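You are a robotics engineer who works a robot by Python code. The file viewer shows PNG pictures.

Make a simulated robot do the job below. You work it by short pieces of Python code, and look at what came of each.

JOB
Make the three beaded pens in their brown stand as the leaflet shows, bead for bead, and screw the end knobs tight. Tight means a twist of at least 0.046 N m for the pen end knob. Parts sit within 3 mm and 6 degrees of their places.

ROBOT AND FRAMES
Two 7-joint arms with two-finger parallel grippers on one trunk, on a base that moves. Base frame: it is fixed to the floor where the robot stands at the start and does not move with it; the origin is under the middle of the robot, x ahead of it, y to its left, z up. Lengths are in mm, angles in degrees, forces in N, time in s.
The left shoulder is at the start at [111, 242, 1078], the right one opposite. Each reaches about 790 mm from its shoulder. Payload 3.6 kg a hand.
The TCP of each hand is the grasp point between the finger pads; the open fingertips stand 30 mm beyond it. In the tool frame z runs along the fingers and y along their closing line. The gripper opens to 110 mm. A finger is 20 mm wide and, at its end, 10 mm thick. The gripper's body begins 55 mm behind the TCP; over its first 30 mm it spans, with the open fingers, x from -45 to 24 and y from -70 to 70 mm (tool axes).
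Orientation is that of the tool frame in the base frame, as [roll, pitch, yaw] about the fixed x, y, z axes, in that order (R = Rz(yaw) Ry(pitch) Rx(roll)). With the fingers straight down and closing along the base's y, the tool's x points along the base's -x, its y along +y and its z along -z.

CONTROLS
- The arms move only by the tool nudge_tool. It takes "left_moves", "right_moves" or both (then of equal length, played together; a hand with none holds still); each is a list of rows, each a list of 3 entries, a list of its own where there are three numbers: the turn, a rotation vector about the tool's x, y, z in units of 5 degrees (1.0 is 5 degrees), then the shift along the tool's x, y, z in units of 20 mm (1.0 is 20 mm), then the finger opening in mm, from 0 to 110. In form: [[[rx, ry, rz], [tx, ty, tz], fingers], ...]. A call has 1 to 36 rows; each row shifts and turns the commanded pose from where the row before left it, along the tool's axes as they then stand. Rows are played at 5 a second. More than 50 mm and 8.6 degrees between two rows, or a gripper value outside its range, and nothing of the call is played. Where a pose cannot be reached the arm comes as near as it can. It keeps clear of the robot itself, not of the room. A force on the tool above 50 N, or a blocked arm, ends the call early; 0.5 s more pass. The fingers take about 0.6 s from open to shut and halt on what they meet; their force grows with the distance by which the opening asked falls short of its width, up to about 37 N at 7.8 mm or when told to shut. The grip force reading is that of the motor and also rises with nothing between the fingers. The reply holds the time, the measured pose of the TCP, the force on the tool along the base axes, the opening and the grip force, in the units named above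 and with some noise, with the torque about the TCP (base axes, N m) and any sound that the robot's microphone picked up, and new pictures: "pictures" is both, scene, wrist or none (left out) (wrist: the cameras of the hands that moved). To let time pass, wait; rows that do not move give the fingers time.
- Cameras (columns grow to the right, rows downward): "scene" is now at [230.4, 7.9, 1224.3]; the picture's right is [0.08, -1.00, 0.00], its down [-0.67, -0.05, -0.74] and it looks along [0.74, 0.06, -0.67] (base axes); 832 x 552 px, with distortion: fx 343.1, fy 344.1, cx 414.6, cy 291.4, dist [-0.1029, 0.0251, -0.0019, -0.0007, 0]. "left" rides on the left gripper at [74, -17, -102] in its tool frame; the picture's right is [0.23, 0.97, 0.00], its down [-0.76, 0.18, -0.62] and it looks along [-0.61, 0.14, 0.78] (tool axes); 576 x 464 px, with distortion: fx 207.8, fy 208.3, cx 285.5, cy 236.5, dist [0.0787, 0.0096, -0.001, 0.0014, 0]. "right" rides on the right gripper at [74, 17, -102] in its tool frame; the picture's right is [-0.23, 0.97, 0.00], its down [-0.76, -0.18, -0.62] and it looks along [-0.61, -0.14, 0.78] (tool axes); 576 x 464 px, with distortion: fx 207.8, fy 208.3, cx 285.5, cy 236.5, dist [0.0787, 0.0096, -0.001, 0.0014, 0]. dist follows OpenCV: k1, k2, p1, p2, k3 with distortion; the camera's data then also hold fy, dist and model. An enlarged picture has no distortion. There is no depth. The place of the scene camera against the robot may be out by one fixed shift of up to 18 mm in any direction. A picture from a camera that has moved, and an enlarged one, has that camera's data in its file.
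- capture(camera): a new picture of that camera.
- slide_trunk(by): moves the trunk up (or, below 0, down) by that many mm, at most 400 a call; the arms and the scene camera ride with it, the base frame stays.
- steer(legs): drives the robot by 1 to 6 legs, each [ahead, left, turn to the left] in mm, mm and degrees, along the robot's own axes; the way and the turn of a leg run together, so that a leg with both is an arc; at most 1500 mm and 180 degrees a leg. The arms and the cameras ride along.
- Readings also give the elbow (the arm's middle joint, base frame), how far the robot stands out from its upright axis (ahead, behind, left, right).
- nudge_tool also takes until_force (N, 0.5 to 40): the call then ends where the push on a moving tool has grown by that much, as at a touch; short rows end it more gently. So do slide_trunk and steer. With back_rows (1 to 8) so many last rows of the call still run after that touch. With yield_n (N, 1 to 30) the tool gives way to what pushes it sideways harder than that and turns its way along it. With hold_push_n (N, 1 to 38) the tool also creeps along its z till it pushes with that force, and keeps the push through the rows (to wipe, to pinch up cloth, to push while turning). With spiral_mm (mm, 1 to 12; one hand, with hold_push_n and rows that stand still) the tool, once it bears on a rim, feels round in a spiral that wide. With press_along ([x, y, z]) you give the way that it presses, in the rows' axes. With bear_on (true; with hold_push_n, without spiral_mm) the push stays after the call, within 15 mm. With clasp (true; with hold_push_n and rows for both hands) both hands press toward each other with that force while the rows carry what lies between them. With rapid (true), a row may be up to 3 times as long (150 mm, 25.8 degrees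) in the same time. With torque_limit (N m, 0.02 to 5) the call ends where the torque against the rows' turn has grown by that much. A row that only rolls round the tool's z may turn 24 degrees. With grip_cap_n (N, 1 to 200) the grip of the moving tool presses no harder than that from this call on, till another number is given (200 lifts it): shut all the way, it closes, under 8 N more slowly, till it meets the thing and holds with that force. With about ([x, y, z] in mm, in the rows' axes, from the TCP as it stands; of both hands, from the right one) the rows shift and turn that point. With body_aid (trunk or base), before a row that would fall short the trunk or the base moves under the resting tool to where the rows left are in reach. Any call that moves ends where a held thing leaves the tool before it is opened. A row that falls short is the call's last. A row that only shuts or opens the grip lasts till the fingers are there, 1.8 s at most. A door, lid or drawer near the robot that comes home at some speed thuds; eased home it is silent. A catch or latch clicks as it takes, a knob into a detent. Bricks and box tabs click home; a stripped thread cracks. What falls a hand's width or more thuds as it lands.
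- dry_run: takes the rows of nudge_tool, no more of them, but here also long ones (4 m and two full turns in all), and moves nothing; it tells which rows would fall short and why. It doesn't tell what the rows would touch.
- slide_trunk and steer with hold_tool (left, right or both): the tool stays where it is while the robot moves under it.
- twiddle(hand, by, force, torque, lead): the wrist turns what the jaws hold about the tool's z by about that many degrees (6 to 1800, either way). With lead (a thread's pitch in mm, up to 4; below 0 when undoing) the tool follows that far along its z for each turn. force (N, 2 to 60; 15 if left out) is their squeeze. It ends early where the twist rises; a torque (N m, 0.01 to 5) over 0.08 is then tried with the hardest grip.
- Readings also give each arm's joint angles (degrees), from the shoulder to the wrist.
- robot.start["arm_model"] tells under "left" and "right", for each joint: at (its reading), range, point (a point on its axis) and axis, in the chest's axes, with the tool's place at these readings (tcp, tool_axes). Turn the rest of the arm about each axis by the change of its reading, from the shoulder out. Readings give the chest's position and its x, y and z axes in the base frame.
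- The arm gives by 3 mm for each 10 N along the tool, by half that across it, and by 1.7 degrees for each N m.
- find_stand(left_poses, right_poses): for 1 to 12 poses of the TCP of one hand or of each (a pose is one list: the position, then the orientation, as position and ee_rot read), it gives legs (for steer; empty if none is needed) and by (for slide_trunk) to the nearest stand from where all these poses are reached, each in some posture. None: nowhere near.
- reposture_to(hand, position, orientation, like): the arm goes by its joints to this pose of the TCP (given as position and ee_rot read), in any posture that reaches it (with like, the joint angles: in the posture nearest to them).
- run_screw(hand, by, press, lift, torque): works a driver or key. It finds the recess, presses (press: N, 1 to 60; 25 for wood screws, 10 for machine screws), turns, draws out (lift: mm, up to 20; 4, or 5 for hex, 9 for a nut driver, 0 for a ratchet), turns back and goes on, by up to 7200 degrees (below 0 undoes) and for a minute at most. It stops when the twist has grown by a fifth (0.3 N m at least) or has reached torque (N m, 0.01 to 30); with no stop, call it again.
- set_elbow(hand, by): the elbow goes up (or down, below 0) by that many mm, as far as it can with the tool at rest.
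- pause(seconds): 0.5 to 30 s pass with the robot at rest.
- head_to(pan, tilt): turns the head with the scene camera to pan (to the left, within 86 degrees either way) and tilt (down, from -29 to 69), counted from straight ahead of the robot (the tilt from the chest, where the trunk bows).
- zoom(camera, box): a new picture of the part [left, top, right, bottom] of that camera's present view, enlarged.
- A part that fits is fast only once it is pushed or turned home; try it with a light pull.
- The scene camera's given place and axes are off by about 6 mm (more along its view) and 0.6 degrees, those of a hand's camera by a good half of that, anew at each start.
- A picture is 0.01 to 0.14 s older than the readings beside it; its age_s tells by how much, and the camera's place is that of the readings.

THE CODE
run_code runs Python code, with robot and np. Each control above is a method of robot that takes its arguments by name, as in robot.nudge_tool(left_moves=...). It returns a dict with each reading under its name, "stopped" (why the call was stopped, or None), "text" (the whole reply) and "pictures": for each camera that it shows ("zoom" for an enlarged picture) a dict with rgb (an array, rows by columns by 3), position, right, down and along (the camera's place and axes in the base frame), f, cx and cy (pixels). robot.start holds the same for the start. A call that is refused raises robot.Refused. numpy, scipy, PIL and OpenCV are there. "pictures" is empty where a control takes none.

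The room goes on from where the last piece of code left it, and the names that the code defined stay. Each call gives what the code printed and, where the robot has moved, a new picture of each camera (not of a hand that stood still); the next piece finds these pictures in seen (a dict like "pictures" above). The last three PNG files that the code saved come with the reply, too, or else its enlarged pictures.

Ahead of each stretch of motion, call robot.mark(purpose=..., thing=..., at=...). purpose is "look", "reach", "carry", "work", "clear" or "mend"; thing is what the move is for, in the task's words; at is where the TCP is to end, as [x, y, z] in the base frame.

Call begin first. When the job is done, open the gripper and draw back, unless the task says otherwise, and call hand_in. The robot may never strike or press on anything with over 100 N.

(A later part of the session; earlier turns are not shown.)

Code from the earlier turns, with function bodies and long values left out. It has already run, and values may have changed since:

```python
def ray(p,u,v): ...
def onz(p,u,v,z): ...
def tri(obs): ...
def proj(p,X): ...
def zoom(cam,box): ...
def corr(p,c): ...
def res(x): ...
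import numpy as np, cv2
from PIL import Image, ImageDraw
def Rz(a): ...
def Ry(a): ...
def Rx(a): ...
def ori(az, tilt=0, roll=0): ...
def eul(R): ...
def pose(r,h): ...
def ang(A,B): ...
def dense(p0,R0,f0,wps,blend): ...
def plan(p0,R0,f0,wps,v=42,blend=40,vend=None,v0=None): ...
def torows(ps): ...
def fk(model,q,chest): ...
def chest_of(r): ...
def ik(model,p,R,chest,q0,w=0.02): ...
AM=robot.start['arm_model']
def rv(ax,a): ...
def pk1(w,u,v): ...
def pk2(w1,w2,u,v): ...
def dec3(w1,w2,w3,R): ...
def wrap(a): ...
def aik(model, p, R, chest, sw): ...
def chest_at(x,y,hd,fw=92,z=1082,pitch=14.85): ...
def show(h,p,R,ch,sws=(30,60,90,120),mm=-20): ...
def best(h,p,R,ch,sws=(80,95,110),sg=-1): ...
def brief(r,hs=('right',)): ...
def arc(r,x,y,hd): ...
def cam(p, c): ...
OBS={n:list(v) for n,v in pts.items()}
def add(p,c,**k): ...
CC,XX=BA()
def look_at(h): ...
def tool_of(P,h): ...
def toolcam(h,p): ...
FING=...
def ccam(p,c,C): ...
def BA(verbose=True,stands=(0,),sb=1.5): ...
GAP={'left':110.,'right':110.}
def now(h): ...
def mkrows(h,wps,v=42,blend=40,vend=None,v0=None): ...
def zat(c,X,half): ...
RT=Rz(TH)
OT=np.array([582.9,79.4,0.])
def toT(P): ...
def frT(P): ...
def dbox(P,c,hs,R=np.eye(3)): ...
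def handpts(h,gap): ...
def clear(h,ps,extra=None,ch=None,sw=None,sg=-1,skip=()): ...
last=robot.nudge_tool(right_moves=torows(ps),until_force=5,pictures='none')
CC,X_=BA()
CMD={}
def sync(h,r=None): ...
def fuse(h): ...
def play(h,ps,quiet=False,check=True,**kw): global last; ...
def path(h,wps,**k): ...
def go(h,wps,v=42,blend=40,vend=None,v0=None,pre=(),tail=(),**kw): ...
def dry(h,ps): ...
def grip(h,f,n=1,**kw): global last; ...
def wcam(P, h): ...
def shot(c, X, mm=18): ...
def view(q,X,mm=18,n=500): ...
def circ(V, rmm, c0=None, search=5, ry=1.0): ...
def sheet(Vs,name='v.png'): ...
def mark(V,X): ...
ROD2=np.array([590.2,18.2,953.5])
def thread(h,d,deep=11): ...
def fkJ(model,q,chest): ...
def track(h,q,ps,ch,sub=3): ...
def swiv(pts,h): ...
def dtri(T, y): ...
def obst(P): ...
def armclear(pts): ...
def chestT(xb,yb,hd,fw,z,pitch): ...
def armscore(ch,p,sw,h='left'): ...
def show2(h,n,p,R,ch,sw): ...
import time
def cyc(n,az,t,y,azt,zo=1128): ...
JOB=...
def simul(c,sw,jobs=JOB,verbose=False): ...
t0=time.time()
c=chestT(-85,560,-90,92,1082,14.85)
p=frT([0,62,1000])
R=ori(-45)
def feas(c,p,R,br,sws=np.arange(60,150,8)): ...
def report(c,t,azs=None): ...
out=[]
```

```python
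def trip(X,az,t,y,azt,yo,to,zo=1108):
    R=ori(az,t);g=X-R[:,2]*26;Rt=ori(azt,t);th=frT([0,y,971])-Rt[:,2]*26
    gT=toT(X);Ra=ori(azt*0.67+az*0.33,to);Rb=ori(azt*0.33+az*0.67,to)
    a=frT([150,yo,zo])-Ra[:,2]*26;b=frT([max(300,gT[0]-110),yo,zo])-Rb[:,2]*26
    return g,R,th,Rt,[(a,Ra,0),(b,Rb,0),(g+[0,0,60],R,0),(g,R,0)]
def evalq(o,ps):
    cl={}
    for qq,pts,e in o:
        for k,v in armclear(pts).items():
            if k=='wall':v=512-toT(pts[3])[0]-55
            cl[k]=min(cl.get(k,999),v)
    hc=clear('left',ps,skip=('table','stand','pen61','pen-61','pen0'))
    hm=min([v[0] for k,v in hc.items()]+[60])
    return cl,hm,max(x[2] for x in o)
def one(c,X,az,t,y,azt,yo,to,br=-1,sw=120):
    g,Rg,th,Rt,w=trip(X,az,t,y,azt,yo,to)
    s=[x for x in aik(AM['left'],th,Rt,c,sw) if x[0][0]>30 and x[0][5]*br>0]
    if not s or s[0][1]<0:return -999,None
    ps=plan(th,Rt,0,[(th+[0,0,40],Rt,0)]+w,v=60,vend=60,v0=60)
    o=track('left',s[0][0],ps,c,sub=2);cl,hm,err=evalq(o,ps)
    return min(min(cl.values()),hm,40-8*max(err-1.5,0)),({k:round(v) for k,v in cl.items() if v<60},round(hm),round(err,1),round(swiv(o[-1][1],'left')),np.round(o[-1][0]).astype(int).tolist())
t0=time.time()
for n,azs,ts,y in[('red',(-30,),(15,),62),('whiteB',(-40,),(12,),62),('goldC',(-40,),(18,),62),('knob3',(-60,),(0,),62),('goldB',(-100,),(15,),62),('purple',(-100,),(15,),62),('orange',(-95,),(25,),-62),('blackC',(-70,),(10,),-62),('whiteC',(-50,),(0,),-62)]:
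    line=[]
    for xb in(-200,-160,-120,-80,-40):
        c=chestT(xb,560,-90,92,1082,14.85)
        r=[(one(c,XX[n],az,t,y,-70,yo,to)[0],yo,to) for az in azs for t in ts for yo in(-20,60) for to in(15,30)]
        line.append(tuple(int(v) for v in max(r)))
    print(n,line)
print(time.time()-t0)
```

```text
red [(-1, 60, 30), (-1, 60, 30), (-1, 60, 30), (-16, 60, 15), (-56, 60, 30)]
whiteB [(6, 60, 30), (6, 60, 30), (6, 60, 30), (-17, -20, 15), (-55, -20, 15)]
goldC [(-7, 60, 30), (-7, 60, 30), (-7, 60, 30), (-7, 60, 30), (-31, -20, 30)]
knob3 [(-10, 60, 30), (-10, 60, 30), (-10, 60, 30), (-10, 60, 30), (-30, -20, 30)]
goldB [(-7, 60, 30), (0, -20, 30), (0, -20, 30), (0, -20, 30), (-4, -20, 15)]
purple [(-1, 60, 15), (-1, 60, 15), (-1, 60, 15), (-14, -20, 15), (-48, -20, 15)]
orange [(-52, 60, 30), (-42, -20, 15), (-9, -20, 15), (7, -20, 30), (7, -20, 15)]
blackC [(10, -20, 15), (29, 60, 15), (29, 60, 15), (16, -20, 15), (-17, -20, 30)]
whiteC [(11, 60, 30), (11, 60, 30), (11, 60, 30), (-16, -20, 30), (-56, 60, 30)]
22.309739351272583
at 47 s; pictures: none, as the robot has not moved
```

```python
def trip(X,az,t,y,azt,yo,to,zo=1112):
    R=ori(az,t);g=X-R[:,2]*26;Rt=ori(azt,t);th=frT([0,y,971])-Rt[:,2]*26
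    gT=toT(X);Ra=ori(azt,to);Rb=ori(azt*0.6+az*0.4,to)
    a=frT([150,yo,zo])-Ra[:,2]*26;b=frT([max(315,gT[0]-100),yo,zo+5])-Rb[:,2]*26
    m=frT([max(345,gT[0]-35),(yo+gT[1])/2,960])-ori(az,(t+to)/2)[:,2]*26
    return g,R,th,Rt,[(a,Ra,0),(b,Rb,0),(m,ori(az,(t+to)/2),0),(g+[0,0,35],R,0),(g,R,0)]
for xb in(-130,-90):
  c=chestT(xb,560,-90,92,1082,14.85)
  for n,azs,ts,y in[('red',(-10,-30),(15,),62),('whiteB',(-10,-40),(12,),62),('goldC',(-10,-30),(18,),62),('knob3',(0,-30,-90),(0,),62),('goldB',(-110,-150),(15,),62),('purple',(-110,-150),(15,),62),('orange',(-95,-120),(25,),-62),('blackC',(-70,),(10,),-62),('whiteC',(-50,),(0,),-62)]:
    r=[(*one(c,XX[n],az,t,y,-70,yo,to),az,yo,to) for az in azs for t in ts for yo in(-20,30,80) for to in(10,25)]
    b=max(r,key=lambda x:x[0]);print(xb,n,round(b[0]),*b[1:])
```

```text
-130 red 18 ({'wall': 34}, 18, np.float64(0.0), 76, [162, 109, -143, 110, 100, -118, 121]) -10 -20 10
-130 whiteB 30 ({'wall': 35}, 30, np.float64(0.0), 99, [150, 87, -146, 100, 106, -94, 118]) -10 30 10
-130 goldC 19 ({'leaf': 37}, 19, np.float64(0.0), 116, [126, 64, -134, 74, 110, -79, 109]) -10 -20 10
-130 knob3 21 ({'leaf': 52}, 21, np.float64(0.0), 116, [132, 68, -140, 71, 132, -84, 106]) 0 -20 10
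-130 goldB 8 ({'leaf': 20}, 8, np.float64(0.0), 100, [107, 61, -104, 79, 117, -75, 13]) -110 -20 10
-130 purple 25 ({'leaf': 48, 'wall': 35}, 25, np.float64(0.0), 96, [109, 88, -104, 109, 121, -83, -22]) -150 -20 10
-130 orange -16 ({'leaf': -16, 'rib': 59}, 17, np.float64(0.0), 102, [104, 50, -104, 58, 115, -62, 14]) -95 -20 10
-130 blackC 32 ({'leaf': 45}, 32, np.float64(0.0), 108, [121, 68, -123, 78, 117, -76, 45]) -70 30 10
-130 whiteC 11 ({'leaf': 58, 'wall': 33}, 11, np.float64(0.0), 73, [158, 112, -136, 109, 119, -125, 83]) -50 -20 10
-90 red -6 ({'leaf': 56, 'wall': -6}, 18, np.float64(0.0), 81, [157, 105, -143, 117, 102, -116, 130]) -10 -20 25
-90 whiteB -4 ({'leaf': 57, 'wall': -4}, 30, np.float64(0.0), 100, [147, 85, -145, 106, 106, -94, 126]) -10 80 10
-90 goldC 19 ({'leaf': 55, 'wall': 35}, 19, np.float64(0.0), 113, [125, 64, -131, 81, 107, -83, 118]) -10 -20 10
-90 knob3 21 ({'leaf': 53, 'wall': 22}, 21, np.float64(0.0), 113, [133, 68, -138, 80, 128, -84, 114]) 0 -20 10
-90 goldB 17 ({'leaf': 28, 'wall': 54}, 17, np.float64(0.0), 89, [95, 56, -85, 72, 124, -90, -24]) -150 -20 10
-90 purple -3 ({'leaf': 56, 'wall': -3}, 25, np.float64(0.0), 97, [110, 85, -106, 115, 118, -81, -14]) -150 -20 25
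-90 orange 6 ({'leaf': 6, 'rib': 59, 'wall': 58}, 17, np.float64(0.0), 100, [103, 49, -100, 64, 109, -63, 23]) -95 -20 10
-90 blackC 26 ({'leaf': 44, 'wall': 26}, 30, np.float64(0.0), 105, [118, 67, -118, 85, 114, -78, 54]) -70 -20 10
-90 whiteC -7 ({'leaf': 43, 'wall': -7}, 11, np.float64(0.0), 67, [168, 116, -143, 117, 123, -136, 96]) -50 80 10
at 47 s; pictures: none, as the robot has not moved
```

```python
Lf1=zoom('left',[150,160,245,240]); Lf2=zoom('left',[325,190,420,270])
V2=view(shot('scene',XX['gold']),XX['gold'],12);V3=view(shot('scene',XX['black']),XX['black'],12);V4=view(shot('scene',XX['knob']),XX['knob'],14)
Image.fromarray(np.hstack([Lf1['rgb'],Lf2['rgb']])).save('f.png');sheet([V2,V3,V4])
```

```text
at 47 s; pictures: f.png, v.png
```

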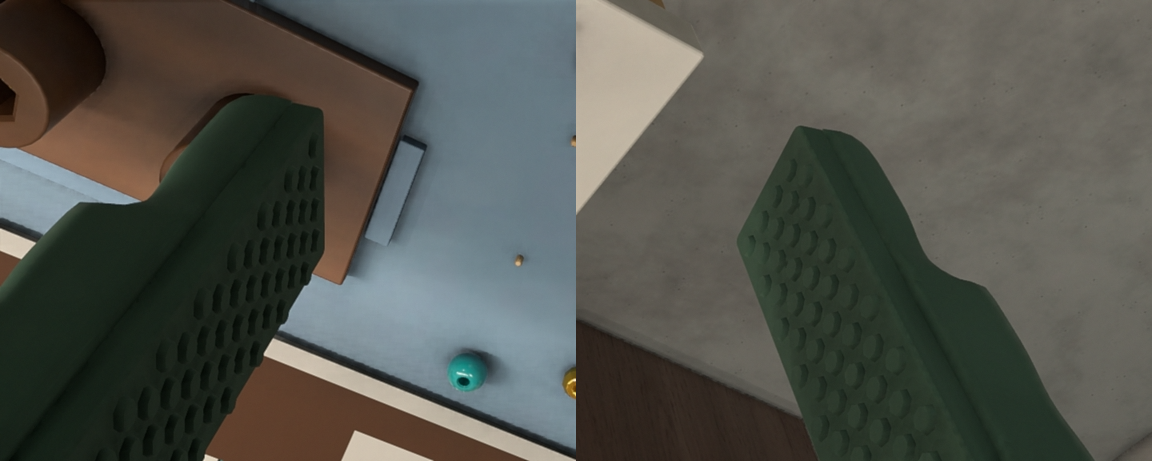

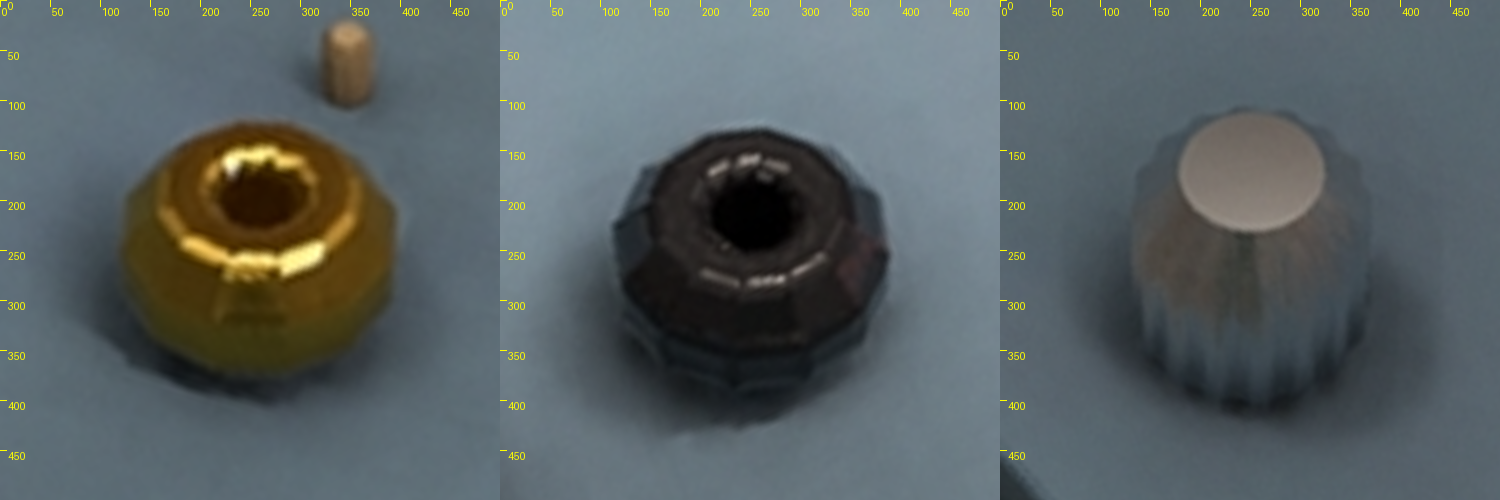

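```python
FING+=[('l',toolcam('left',Lf1),(323,109),(1,-1)),('l',toolcam('left',Lf1),(324,252),(-1,-1)),('l',toolcam('left',Lf2),(224,125),(1,1)),('l',toolcam('left',Lf2),(161,240),(-1,1))]
add(Lf1,'l',teal=(467,371),peg4=(518.5,261))
for f in FING[4:]:print(onz(f[1],*f[2],30),onz(cam(f[1],CC['l']),*f[2],30))
green_obs=OBS['green']
CR_old=CC['r'].copy()
C2,X2=BA()
for f in FING:print(onz(cam(f[1],C2[f[0]]),*f[2],30),end='')
```

```text
[  6.64 -55.89  30.  ] [  7.79 -56.74  30.  ]
[-12.41 -55.87  30.  ] [-12.01 -56.79  30.  ]
[ 6.78 54.81 30.  ] [ 7.39 58.35 30.  ]
[-12.2   54.55  30.  ] [-12.37  58.01  30.  ]
s [-0.05 -0.43  4.96  0.15 -0.17  0.24]
r [0.93 0.3  3.3  0.07 0.14 0.21]
l [ 1.96 -2.58 -4.65 -0.36 -0.22  0.07]
sw [-2.04 -8.81 -3.25]
b0 [-1.06  0.73 -0.02]
[810.22 814.69   1.01] 64.76975592437064 385
pinkb [ 557.8 -162.4  814.6]; white [577.5 -50.8 814.6]; black [620.4 -41.7 812.8]; green [ 696.9 -128.1  814.7]; teal [628.2 234.6 814.8]; gold [612.  272.4 811.7]; knob [500.3 223.7 814.7]; hole0 [579.8 142.3 851.6]; hole1 [583.7  79.8 852.8]; ytip [514.  -99.  814.2]; yrod [650.9 -91.6 814.1]; leafBR [671.5 -56.  811.6]; yellow [751.9 -98.2 814.7]; ptip [ 626.2 -167.4  814.9]; prod [ 762.7 -156.9  816.6]; hole2 [588.6  18.2 852.6]; knob2 [1028.9 -135.2  812.9]; blue [ 872.4 -116.5  814.7]; matBR [1075.9 -162.7  805.7]
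[  9.85 -55.6   30.  ][ -9.53 -55.64  30.  ][ 9.87 55.89 30.  ][-10.69  55.95  30.  ][  9.83 -56.18  30.  ][ -9.67 -56.25  30.  ][ 9.64 56.6  30.  ][-9.78 56.33 30.  ]
at 47 s; pictures: none, as the robot has not moved
```

```python
CC['l']=C2['l']
lib11=r'''
def play2(pl,pr,quiet=False,**kw):
    global last
    n=max(len(pl),len(pr));pl=pl+[pl[-1]]*(n-len(pl));pr=pr+[pr[-1]]*(n-len(pr))
    a,b=torows(pl),torows(pr)
    d=robot.dry_run(left_moves=a[:36],right_moves=b[:36])
    if d['text']!='every row is in reach': raise RuntimeError(d['text'])
    last=robot.nudge_tool(left_moves=a,right_moves=b,pictures='none',**kw)
    for h,ps in(('left',pl),('right',pr)):
        GAP[h]=ps[-1][2]
        if last['stopped']:sync(h)
        else:CMD[h]=ps[-1][:2];e=fuse(h);print(h,'cmd',CMD[h][0],'err',e[0],e[1])
    if not quiet:brief(last,('left','right'))
def sim(h,ps,load=None,q=None,ch=None,skip=()):
    ch=ch or chest_of(last);q=last[h+'_joint angles'] if q is None else q
    o=track(h,q,ps,ch,sub=2);cl={}
    for qq,pts,e in o:
        for k,v in armclear(pts).items():
            if k=='wall':v=512-toT(pts[3])[0]-55
            cl[k]=min(cl.get(k,999),v)
    print(h,len(ps)-1,'rows; arm',{k:round(v) for k,v in cl.items() if v<70},'err %.1f'%max(x[2] for x in o),'sw',round(swiv(o[-1][1],h)),np.round(o[-1][0]).astype(int).tolist(),clear(h,ps[1:],load,skip=skip))
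    return o
'''
exec(lib11)
sync('left');tp,tR=CMD['right']
Ro=ori(60,25);Bo=XX['orange'].copy();Bo[2]=814.4;To=Bo-Ro[:,2]*25
wr=[(tp+[0,0,32],tR,24),((660,-110,1005),ori(45,8),24),((835,-130,915),Ro,24),(To+[0,0,22],Ro,24)]
pr=[(tp,tR,0),(tp,tR,24)]+plan(tp,tR,24,wr,blend=30)[1:]
sim('right',pr+[(To,Ro,24)])
Bg=np.array([612,272.4,811.8]);Rgl=ori(4.6);Tgl=np.r_[Bg[:2],839]
pl=path('left',[(Tgl+[-25,0,90],Rgl,30),(Tgl+[0,0,22],Rgl,23)])
sim('left',pl+[(Tgl,Rgl,23)]);print(dry('left',pl),dry('right',pr))
```

```text
right 16 rows; arm {'leaf': 33} err 0.0 sw 85 [95, 26, -84, 48, 112, -73, -1] {'hand-table': (-2.7, 15), 'hand-pen-61': (5.8, 0), 'hand-leaf': (19.4, 11), 'wrist-leaf': (40.3, 14), 'hand-rib': (44.5, 15)}
left 11 rows; arm {} err 0.0 sw 95 [103, 34, -96, 88, 119, -99, 69] {'hand-table': (0.7, 10), 'hand-leaf': (20.7, 10), 'hand-rib': (26.5, 10), 'hand-pen61': (52.2, 7), 'wrist-leaf': (56.1, 10), 'hand-stand': (58.1, 10)}
every row is in reach every row is in reach
at 47 s; pictures: scene
```

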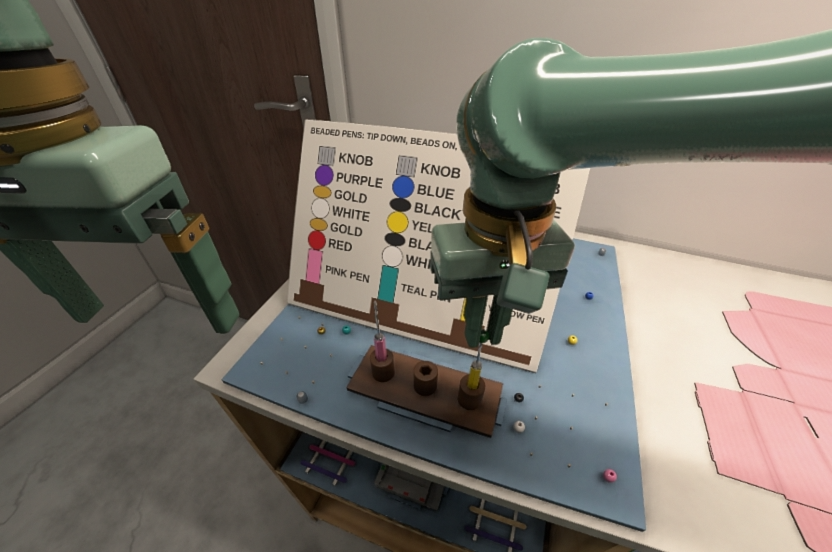

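```python
MAT=807.8
def bead_in_tool(hc,t,gapz=1.5):
    h=hc-gapz;t=np.radians(t);a=h/(np.cos(t)+1.5*abs(np.sin(t)));ds=1.5*a
    if abs(t)<0.05:a=h-10*abs(np.sin(t));ds=10
    return np.array([np.sign(t)*(10-ds),0,30-a])
bo=bead_in_tool(6.5,25);print(bo);To=Bo-Ro@bo
wr=[(tp+[0,0,32],tR,24),((660,-125,1005),ori(45,8),24),((830,-150,915),Ro,24),(To+[0,0,22],Ro,24)]
pr=[(tp,tR,0),(tp,tR,24)]+plan(tp,tR,24,wr,blend=30)[1:]
sim('right',pr+[(To,Ro,24)])
robot.mark(purpose='reach',thing='gold bead and orange bead',at=Tgl.tolist())
play2(pl,pr)
V=view(shot('left',Bg),Bg,16);c=circ(V,6.5,ry=0.97);print(c,c[2]/V['f']*V['d'],onz(V,c[0],c[1],811.8))
V2=view(shot('right',Bo),Bo,16);c2=circ(V2,7);print(c2,c2[2]/V2['f']*V2['d'],onz(V2,c2[0],c2[1],814.3))
V3=view(shot('scene',ROD2-[0,0,35],40),ROD2-[0,0,35],45)
sheet([V,V2,V3])
```

```text
[ 5.13  0.   26.75]
right 17 rows; arm {'leaf': 31} err 0.0 sw 86 [96, 25, -85, 47, 113, -73, -1] {'hand-table': (1.1, 16), 'hand-pen-61': (5.8, 0), 'hand-leaf': (22.3, 12), 'wrist-leaf': (37.5, 15), 'hand-rib': (43.3, 16)}
left cmd [612.26 272.02 860.92] err [ 0.86 -0.41 -0.81] [ 0.2 -1.1  0.5]
right cmd [902.32 -47.08 863.08] err [-0.29 -0.04  0.78] [ 0.05 -0.69  1.88]
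t=51.6 stop=None
 left p=[612.2, 271.3, 861.5] rot=[-180.0, 0.0, -175.4] F=[-0.5, 0.5, -0.3] T=[-0.02, 0.0, -0.04] gap=23.1 gf=0.0
   q=[106.0, 34.1, -97.1, 88.3, 122.5, -100.9, 69.9] E=[361.1, 409.1, 1084.8]
 right p=[902.4, -47.7, 864.7] rot=[-179.8, 24.8, -120.2] F=[-0.6, 0.0, -1.0] T=[0.0, -0.01, 0.0] gap=23.9 gf=0.1
   q=[97.6, 26.0, -83.0, 48.1, 112.4, -76.8, 1.6] E=[625.7, -288.2, 1049.9]
[271.15 258.67 104.92] 6.715196247010363 [611.78 270.93 811.8 ]
[226.49 270.88 111.94] 7.164171025406285 [903.37 -41.73 814.3 ]
at 52 s; pictures: scene, right, left, v.png
```

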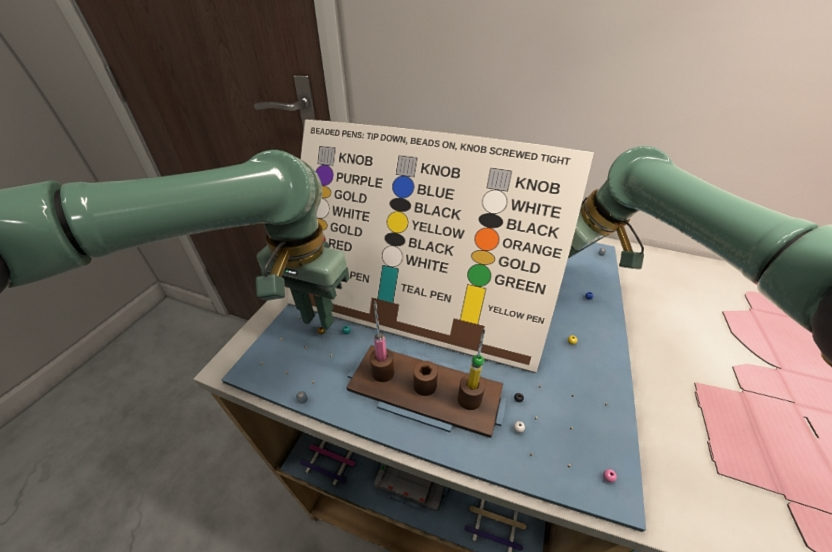

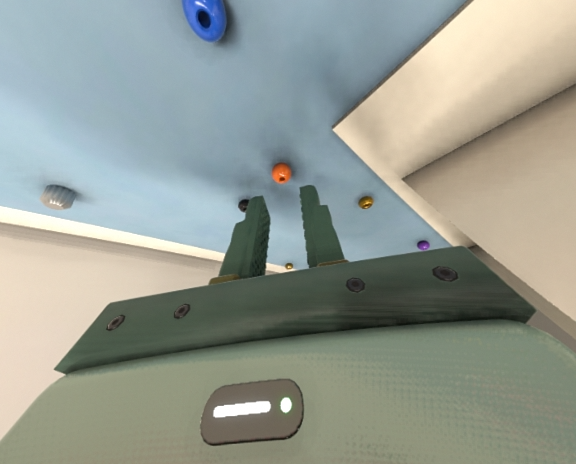

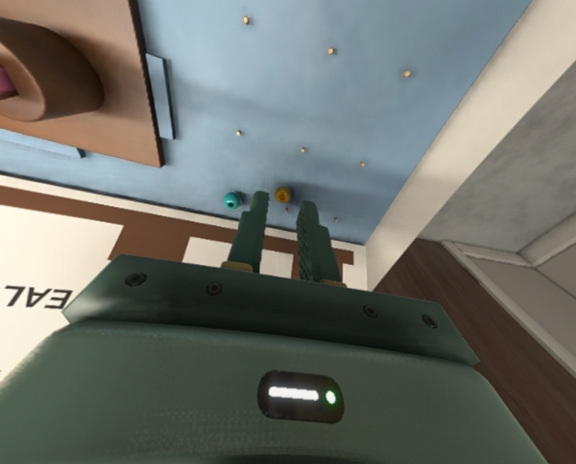

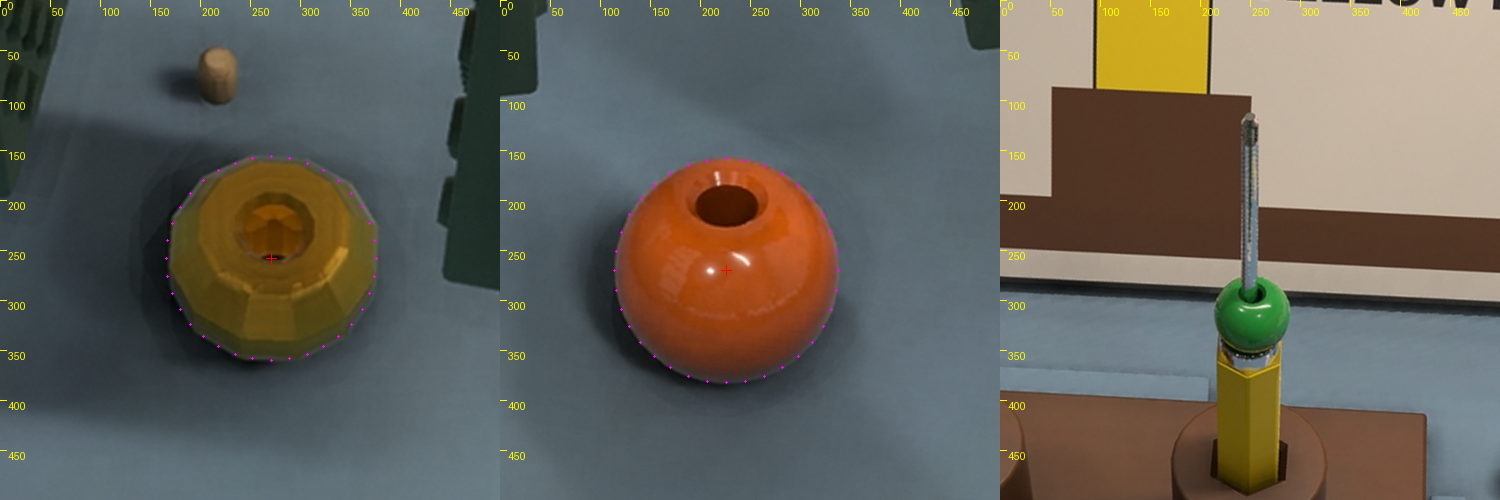

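```python
Va,ca,Vb,cb=V,c,V2,c2
Bg=onz(V,c[0],c[1],811.8);Bo=onz(V2,c2[0],c2[1],814.3)
Tgl=np.r_[Bg[:2],839.0];To=Bo-Ro@bo
pl=path('left',[(Tgl,Rgl,23)],v=12,vend=4);pr=path('right',[(To,Ro,24)],v=12,vend=4)
play2(pl,pr)
V=view(shot('left',Bg),Bg,16);c=circ(V,6.7,ry=0.96,search=2);print(c,c[2]/V['f']*V['d'],onz(V,c[0],c[1],811.8),tri([(Va,*ca[:2]),(V,*c[:2])]))
V2=view(shot('right',Bo),Bo,16);c2=circ(V2,7.1,search=2);print(c2,c2[2]/V2['f']*V2['d'],onz(V2,c2[0],c2[1],814.3),tri([(Vb,*cb[:2]),(V2,*c2[:2])]))
V3=view(shot('scene',Bg,22),Bg,22)
sheet([V,V2,V3])
```

```text
left cmd [611.39 270.82 838.93] err [-1.19  0.51 -0.14] [-1.18 -1.13 -0.3 ]
right cmd [900.07 -47.53 840.89] err [0.73 0.01 0.96] [-0.44 -0.3   0.78]
t=52.6 stop=None
 left p=[610.6, 269.8, 838.7] rot=[180.0, 0.0, -175.3] F=[0.1, 0.3, -0.6] T=[0.02, 0.02, -0.01] gap=23.1 gf=0.0
   q=[103.5, 34.0, -97.3, 88.1, 119.4, -98.6, 69.1] E=[358.1, 405.7, 1073.7]
 right p=[899.6, -47.8, 841.5] rot=[-179.9, 24.8, -120.2] F=[0.2, -1.1, -0.3] T=[0.01, -0.02, 0.03] gap=23.9 gf=0.0
   q=[95.3, 25.8, -82.9, 48.2, 110.6, -74.2, 0.7] E=[627.0, -287.9, 1035.2]
[255.12 249.2  105.99] 6.783455202316919 [611.93 270.63 811.8 ] (array([611.61, 270.71, 812.24]), [0.16, 0.16])
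[268.62 254.88 110.99] 7.103356886400225 [903.98 -42.88 814.3 ] (array([904.29, -41.53, 813.47]), [0.61, 0.61])
at 53 s; pictures: scene, right, left, v.png
```

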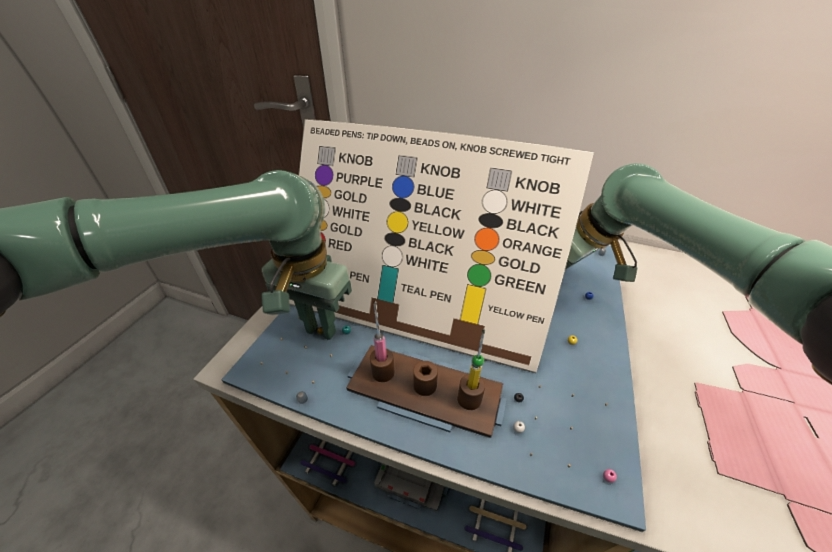

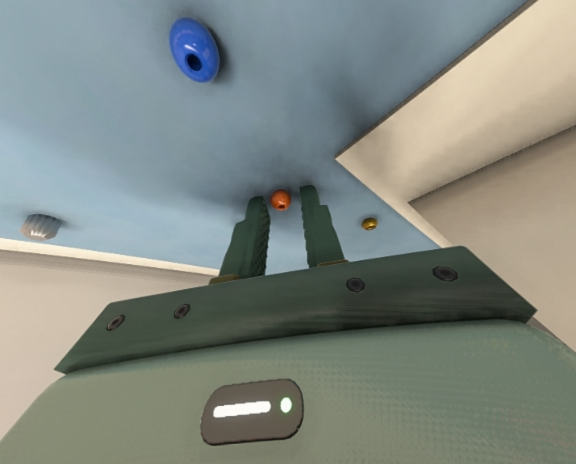

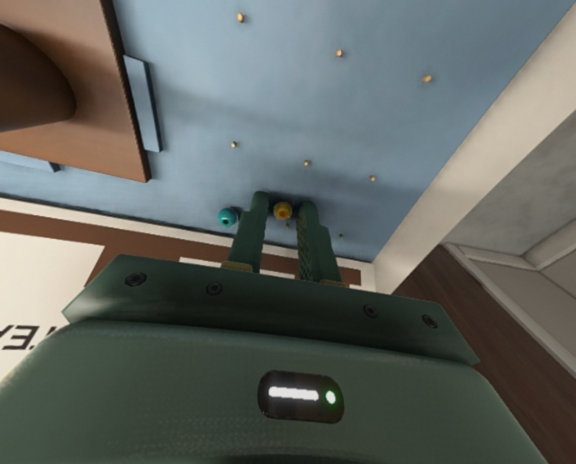

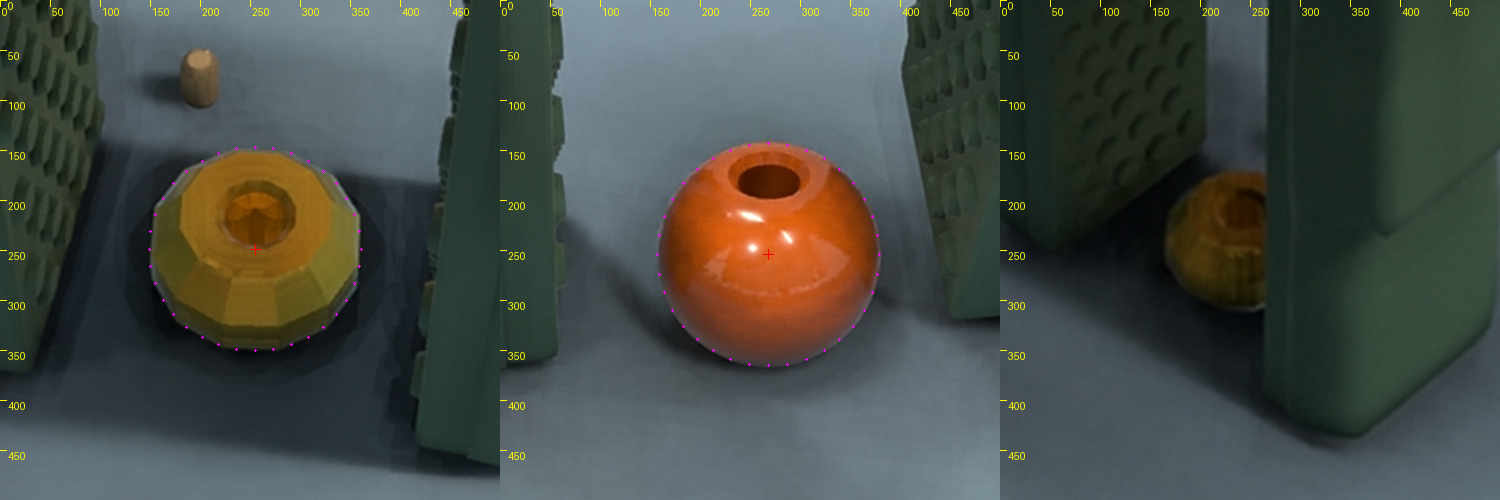

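```python
def centre_rows(h,Bw,f):
    tp,tR=CMD[h];off=tR.T@(Bw-tp);print(h,'in tool',off);p1=tp+tR@[0,off[1],0]
    return [(tp,tR,f),(p1,tR,f),(p1,tR,0)]
play2(centre_rows('left',onz(V,c[0],c[1],812),23),centre_rows('right',onz(V2,c2[0],c2[1],814.1),24),grip_cap_n=15)
V=view(shot('left',Bg),Bg,16);c=circ(V,6.7,ry=0.96,search=2);tp,tR=CMD['left'];bL=tR.T@(onz(V,c[0],c[1],812)-tp)
V2=view(shot('right',Bo),Bo,16);c2=circ(V2,7.1,search=2);tp,tR=CMD['right'];bR=tR.T@(onz(V2,c2[0],c2[1],814.1)-tp)
print(bL,bR,c[2]/V['f']*V['d'],c2[2]/V2['f']*V2['d'])
mark(V,onz(V,c[0],c[1],812)+[0,0,4]);mark(V2,onz(V2,c2[0],c2[1],814.1)+[0,0,6.5])
sheet([V,V2])
```

```text
left in tool [-0.4  -0.26 26.93]
right in tool [ 5.66 -1.08 26.92]
left cmd [611.16 270.63 838.85] err [-1.34  1.14 -0.59] [-0.61 -0.67 -0.03]
right cmd [901.   -48.22 841.04] err [ 0.15 -0.43  0.68] [-0.21 -1.13  0.81]
t=54.6 stop=None
 left p=[610.8, 269.9, 838.9] rot=[179.9, 0.0, -175.4] F=[0.2, -0.9, -0.1] T=[0.03, 0.02, 0.01] gap=13.2 gf=14.3
   q=[103.9, 34.1, -97.2, 88.5, 119.5, -98.8, 69.5] E=[359.1, 404.6, 1069.3]
 right p=[900.8, -49.2, 841.7] rot=[180.0, 24.8, -120.1] F=[0.1, 0.0, 2.0] T=[0.03, -0.05, 0.01] gap=13.2 gf=14.3
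   q=[96.9, 26.1, -85.8, 48.1, 113.0, -73.3, 0.1] E=[628.6, -290.5, 1039.5]
[-0.27  0.34 26.85] [ 5.35  0.18 27.23] 6.58150781738683 7.135031410551876
at 55 s; pictures: scene, right, left, v.png
```

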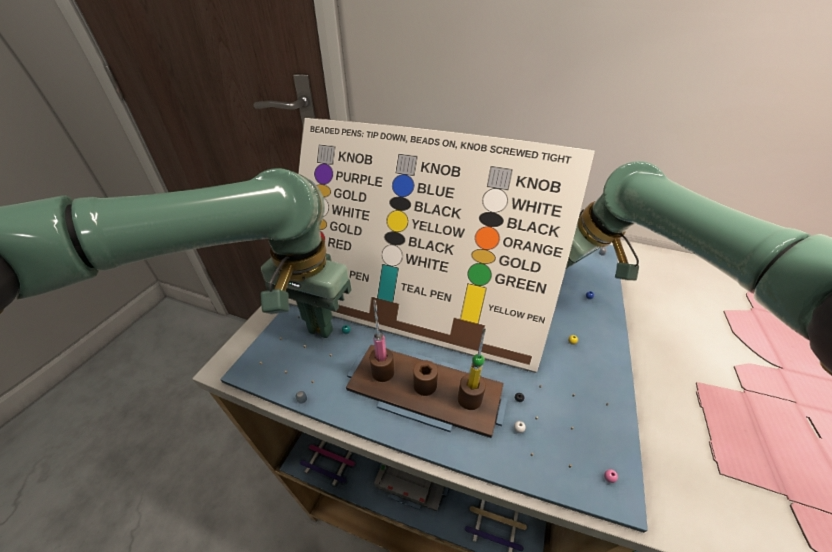

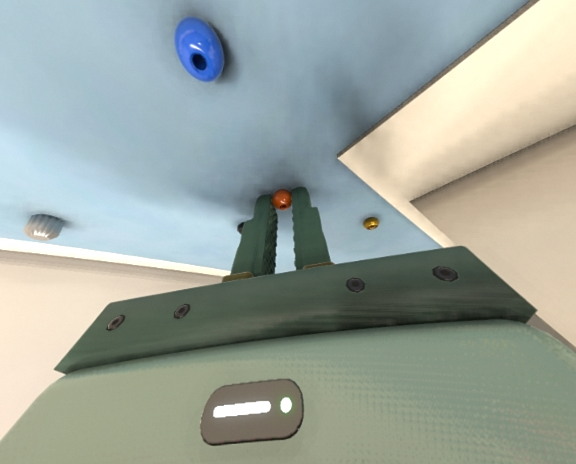

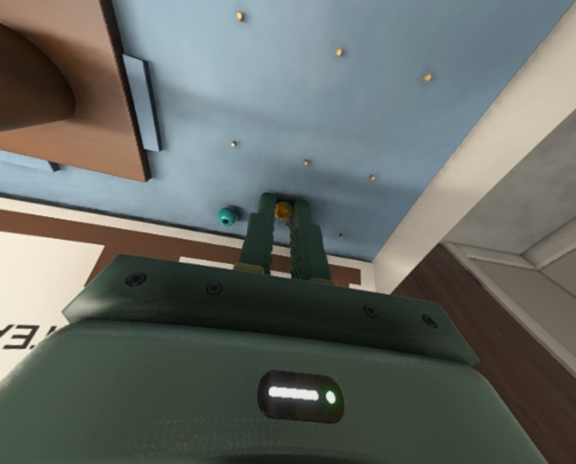

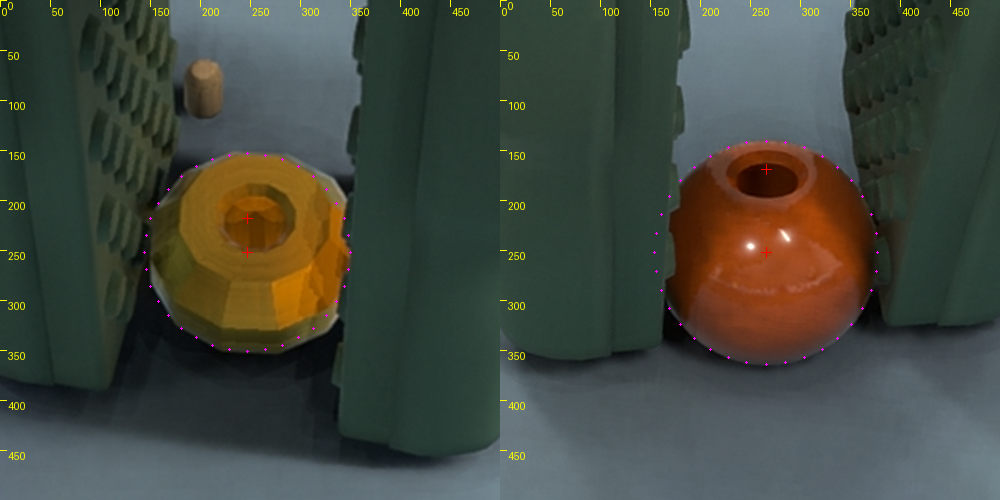

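```python
tp,tR=CMD['left'];bL=tR.T@(onz(V,254,251,812)-tp);print(bL)
ROD2=np.array([589.3,17.7,953.4]);Rtl=ori(-22);Tp=ROD2+[0,0,18]-Rtl@bL
pl=path('left',[(tp+[-3,0,45],tR,0),((598,215,1008),ori(-8),0),(Tp+[0,25,10],Rtl,0),(Tp,Rtl,0)],vend=6)
tp,tR=CMD['right'];Rtr=ori(33,25)
pr=path('right',[(tp+[-3,-5,35],tR,0),((830,-160,925),Ro,0),((690,-200,985),ori(45,25),0)])
sim('left',pl,[bL+[0,0,4]]);sim('right',pr)
robot.mark(purpose='carry',thing='gold bead',at=(Tp-[0,0,27]).tolist())
play2(pl,pr)
tp,tR=CMD['left'];Bw=tp+tR@bL;M=(Bw+ROD2)/2
V=view(shot('left',M),M,18);mark(V,ROD2);mark(V,Bw+[0,0,4])
V2=view(shot('scene',M),M,18);mark(V2,ROD2);mark(V2,Bw+[0,0,4])
sheet([V,V2])
```

```text
[-0.46 -0.05 26.85]
left 12 rows; arm {} err 0.0 sw 103 [123, 4, -92, 87, 144, -110, 77] {'load-pen-61': (12.4, 11), 'hand-pen-61': (13.3, 11), 'load-table': (16.9, 0), 'hand-table': (17.7, 0), 'hand-pen61': (23.1, 6), 'load-pen61': (24.5, 6), 'hand-leaf': (26.6, 0), 'hand-rib': (31.0, 0), 'load-leaf': (34.7, 0), 'load-rib': (39.4, 0)}
right 10 rows; arm {'leaf': 33} err 0.0 sw 86 [118, 74, -89, 126, 117, -92, 56] {'hand-table': (19.2, 0), 'hand-leaf': (21.9, 2), 'wrist-leaf': (39.9, 0), 'hand-rib': (47.0, 0)}
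left cmd [588.73  17.87 998.4 ] err [-1.09  0.12 -0.03] [-0.49 -0.62  1.55]
right cmd [ 689.93 -200.23  985.1 ] err [-0.24 -0.87  0.32] [-0.5 -1.4  0.7]
t=57.5 stop=None
 left p=[588.4, 17.3, 999.8] rot=[-179.8, -0.1, 158.2] F=[0.5, 0.4, -0.5] T=[-0.03, -0.01, 0.01] gap=13.2 gf=14.1
   q=[123.3, 3.3, -91.6, 86.6, 144.5, -110.3, 77.1] E=[434.2, 264.3, 1178.0]
 right p=[689.5, -201.4, 985.7] rot=[-179.9, 24.7, -134.6] F=[0.1, 0.7, 0.4] T=[0.0, -0.01, -0.01] gap=13.2 gf=14.2
   q=[116.9, 73.7, -87.1, 125.3, 117.7, -93.1, 55.4] E=[523.6, -518.2, 1104.1]
at 57 s; pictures: scene, right, left, v.png
```

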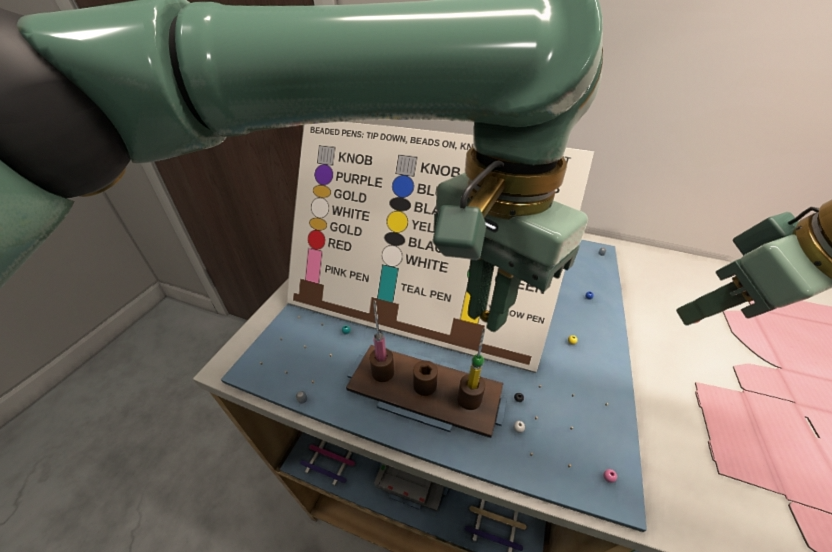

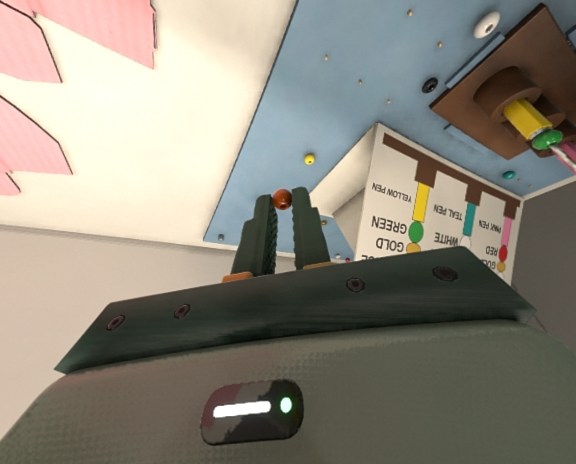

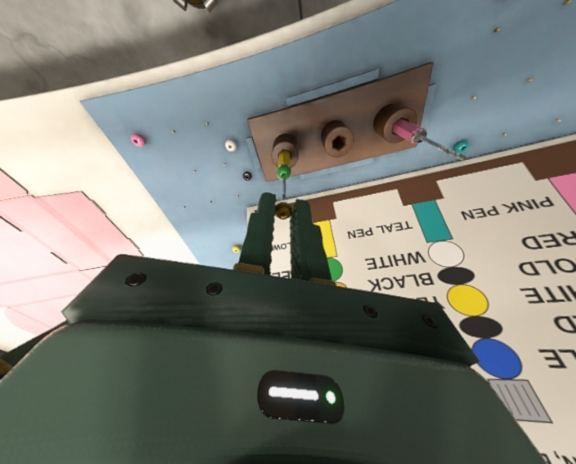

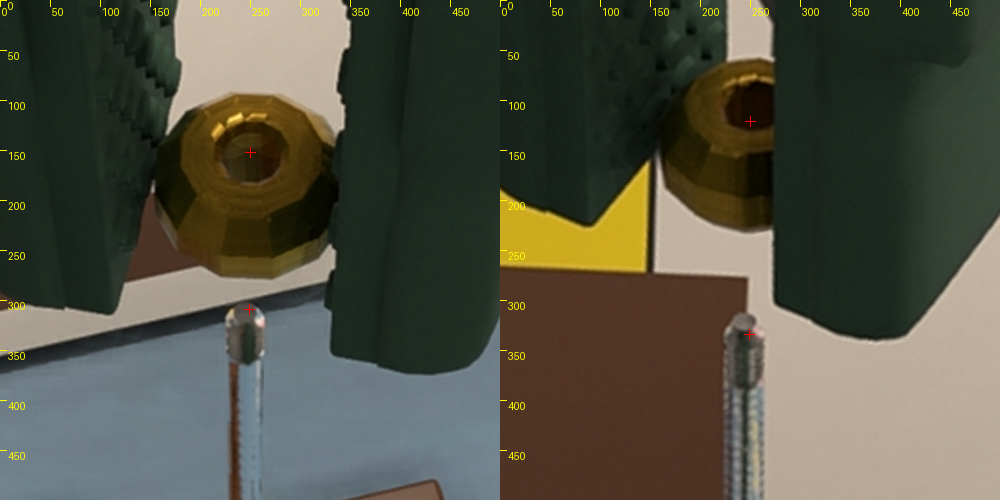

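```python
rt,e=tri([(V,245,314),(V2,244,322)]);bb,e2=tri([(V,250,152),(V2,253,105)]);bb=bb-[0,0,4];print(rt,e,bb,e2,rt-bb)
d1=onz(V,245,314,953.4)-Bw;print(d1)
d=(rt-bb+d1)/2
assert np.linalg.norm((rt-bb-d1)[:2])<1.2
def thread(h,d,deep=11,hb=6.5):
    tp,tR=CMD[h];T=tp+d;f=GAP[h]
    zs=[hb+5,hb+2,hb-0.5,hb-3,hb-6.5]+list(np.arange(hb-10.5,-deep+1.5,-4.5))+[-deep]
    zs=[z for z in zs if z<-d[2]-1]
    ps=[(tp,tR,f)]+[(T+[0,0,z],tR,f) for z in zs]
    return play(h,ps,until_force=4)
thread('left',d,deep=10,hb=4)
tp,tR=CMD['left'];Bw=tp+tR@bL
V=view(shot('left',Bw),Bw,18);V2=view(shot('scene',Bw),Bw,18);sheet([V,V2])
```

```text
[587.6   18.14 956.31] [0.28, 0.28] [588.    17.63 973.96] [0.41, 0.41] [ -0.4    0.51 -17.65]
[ -0.15   0.46 -18.15]
t=59.4 stop=None
 left p=[588.0, 17.9, 971.6] rot=[-179.7, -0.2, 158.2] F=[0.4, 0.4, 0.6] T=[-0.01, -0.01, 0.03] gap=13.2 gf=14.3
   q=[120.1, 3.6, -92.7, 88.4, 140.0, -107.7, 76.9] E=[441.0, 268.6, 1161.2]
  cmd [588.5   18.38 970.59] err (array([ 0.88,  0.65, -0.23]), array([-0.46, -0.46,  1.1 ]), array([-0.17,  0.16,  0.12]))
at 59 s; pictures: scene, left, v.png
```

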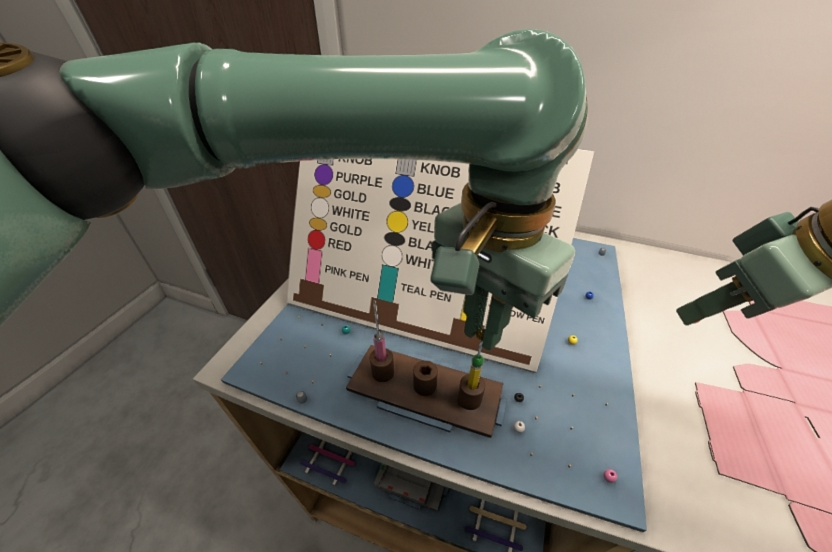

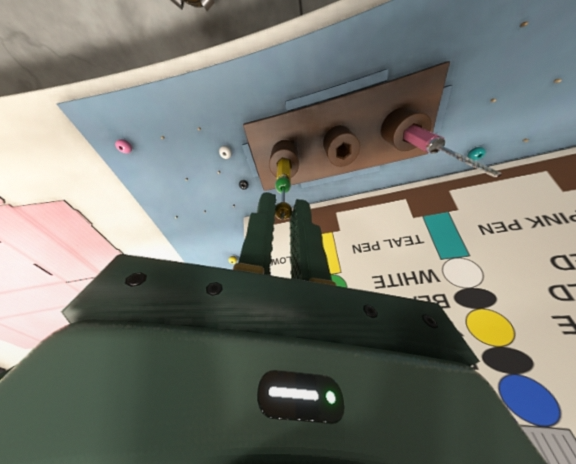

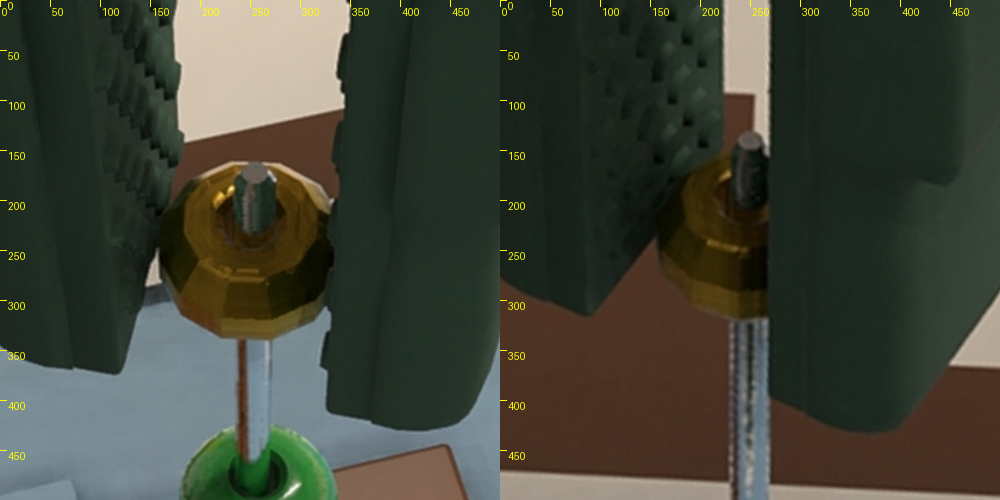

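```python
def rob(r,a,l,z):
    x,y,h=r['robot x, y, heading'];return np.array([x,y,z])+Rz(h)@[a,l,0]
tp,tR=CMD['left'];hd=last['robot x, y, heading'][2]
LP=rob(last,500,270,1145)
pl=[(tp,tR,0),(tp,tR,23)]+plan(tp,tR,23,[(tp+[0,0,40],tR,23),((560,150,1075),ori(5,5),24),(LP,ori(hd+15,12),24)],blend=30)[1:]
tp,tR=CMD['right'];Tp=ROD2+[0,0,18]-Rtr@bR
pr=path('right',[(Tp+[0,-45,14],Rtr,0),(Tp,Rtr,0)],vend=6,v=36)
pr=[pr[0]]*7+pr
sim('left',pl);sim('right',pr,[bR+[0,0,6]])
n=max(len(pl),len(pr));pl_=pl+[pl[-1]]*(n-len(pl));pr_=pr+[pr[-1]]*(n-len(pr))
print([int(np.linalg.norm(a[0]-b[0])) for a,b in zip(pl_,pr_)])
robot.mark(purpose='carry',thing='orange bead',at=(Tp-[0,0,29]).tolist())
play2(pl,pr)
tp,tR=CMD['right'];Bw=tp+tR@bR;M=(Bw+ROD2)/2
V=view(shot('right',M),M,20);c=circ(V,7.1,proj(V,Bw),2);mark(V,ROD2)
V2=view(shot('scene',M),M,20);c2=circ(V2,7.1,proj(V2,Bw),3);mark(V2,ROD2)
print(c,c2,tri([(V,*c[:2]),(V2,*c2[:2])]),Bw)
V3=view(shot('scene',ROD2-[0,0,35],40),ROD2-[0,0,35],45)
sheet([V,V2,V3])
```

```text
left 13 rows; arm {} err 0.0 sw 99 [153, 49, -107, 99, 156, -124, 106] {'hand-pen-61': (6.4, 0)}
right 16 rows; arm {} err 0.0 sw 104 [127, 28, -94, 124, 115, -98, 114] {'load-pen-61': (11.0, 15), 'hand-pen-61': (11.9, 15)}
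[241, 241, 241, 253, 288, 325, 363, 401, 423, 432, 437, 435, 425, 407, 381, 366, 358]
left cmd [ 507.62  332.44 1145.13] err [0.73 0.82 0.31] [-0.94 -0.07  1.  ]
right cmd [583.94  13.79 998.48] err [ 0.79 -0.41  0.48] [ 0.49 -0.92  0.96]
t=63.4 stop=None
 left p=[506.7, 332.3, 1146.0] rot=[179.7, 11.9, -145.1] F=[-0.5, -0.3, 0.8] T=[-0.03, 0.01, -0.01] gap=23.5 gf=0.0
   q=[154.1, 48.3, -107.9, 99.1, 156.7, -123.9, 106.1] E=[226.7, 425.9, 1246.7]
 right p=[584.3, 13.0, 999.3] rot=[-180.0, 25.2, -147.0] F=[-0.8, -0.4, -0.5] T=[0.03, -0.03, 0.0] gap=13.2 gf=13.8
   q=[129.1, 27.7, -95.1, 123.9, 115.2, -96.2, 113.7] E=[606.1, -303.5, 1192.3]
[253.45 157.98  90.53] [247.04 158.97  89.06] (array([591.76,  18.3 , 970.05]), [0.2, 0.2]) [589.45  17.59 971.55]
at 63 s; pictures: scene, right, left, v.png
```

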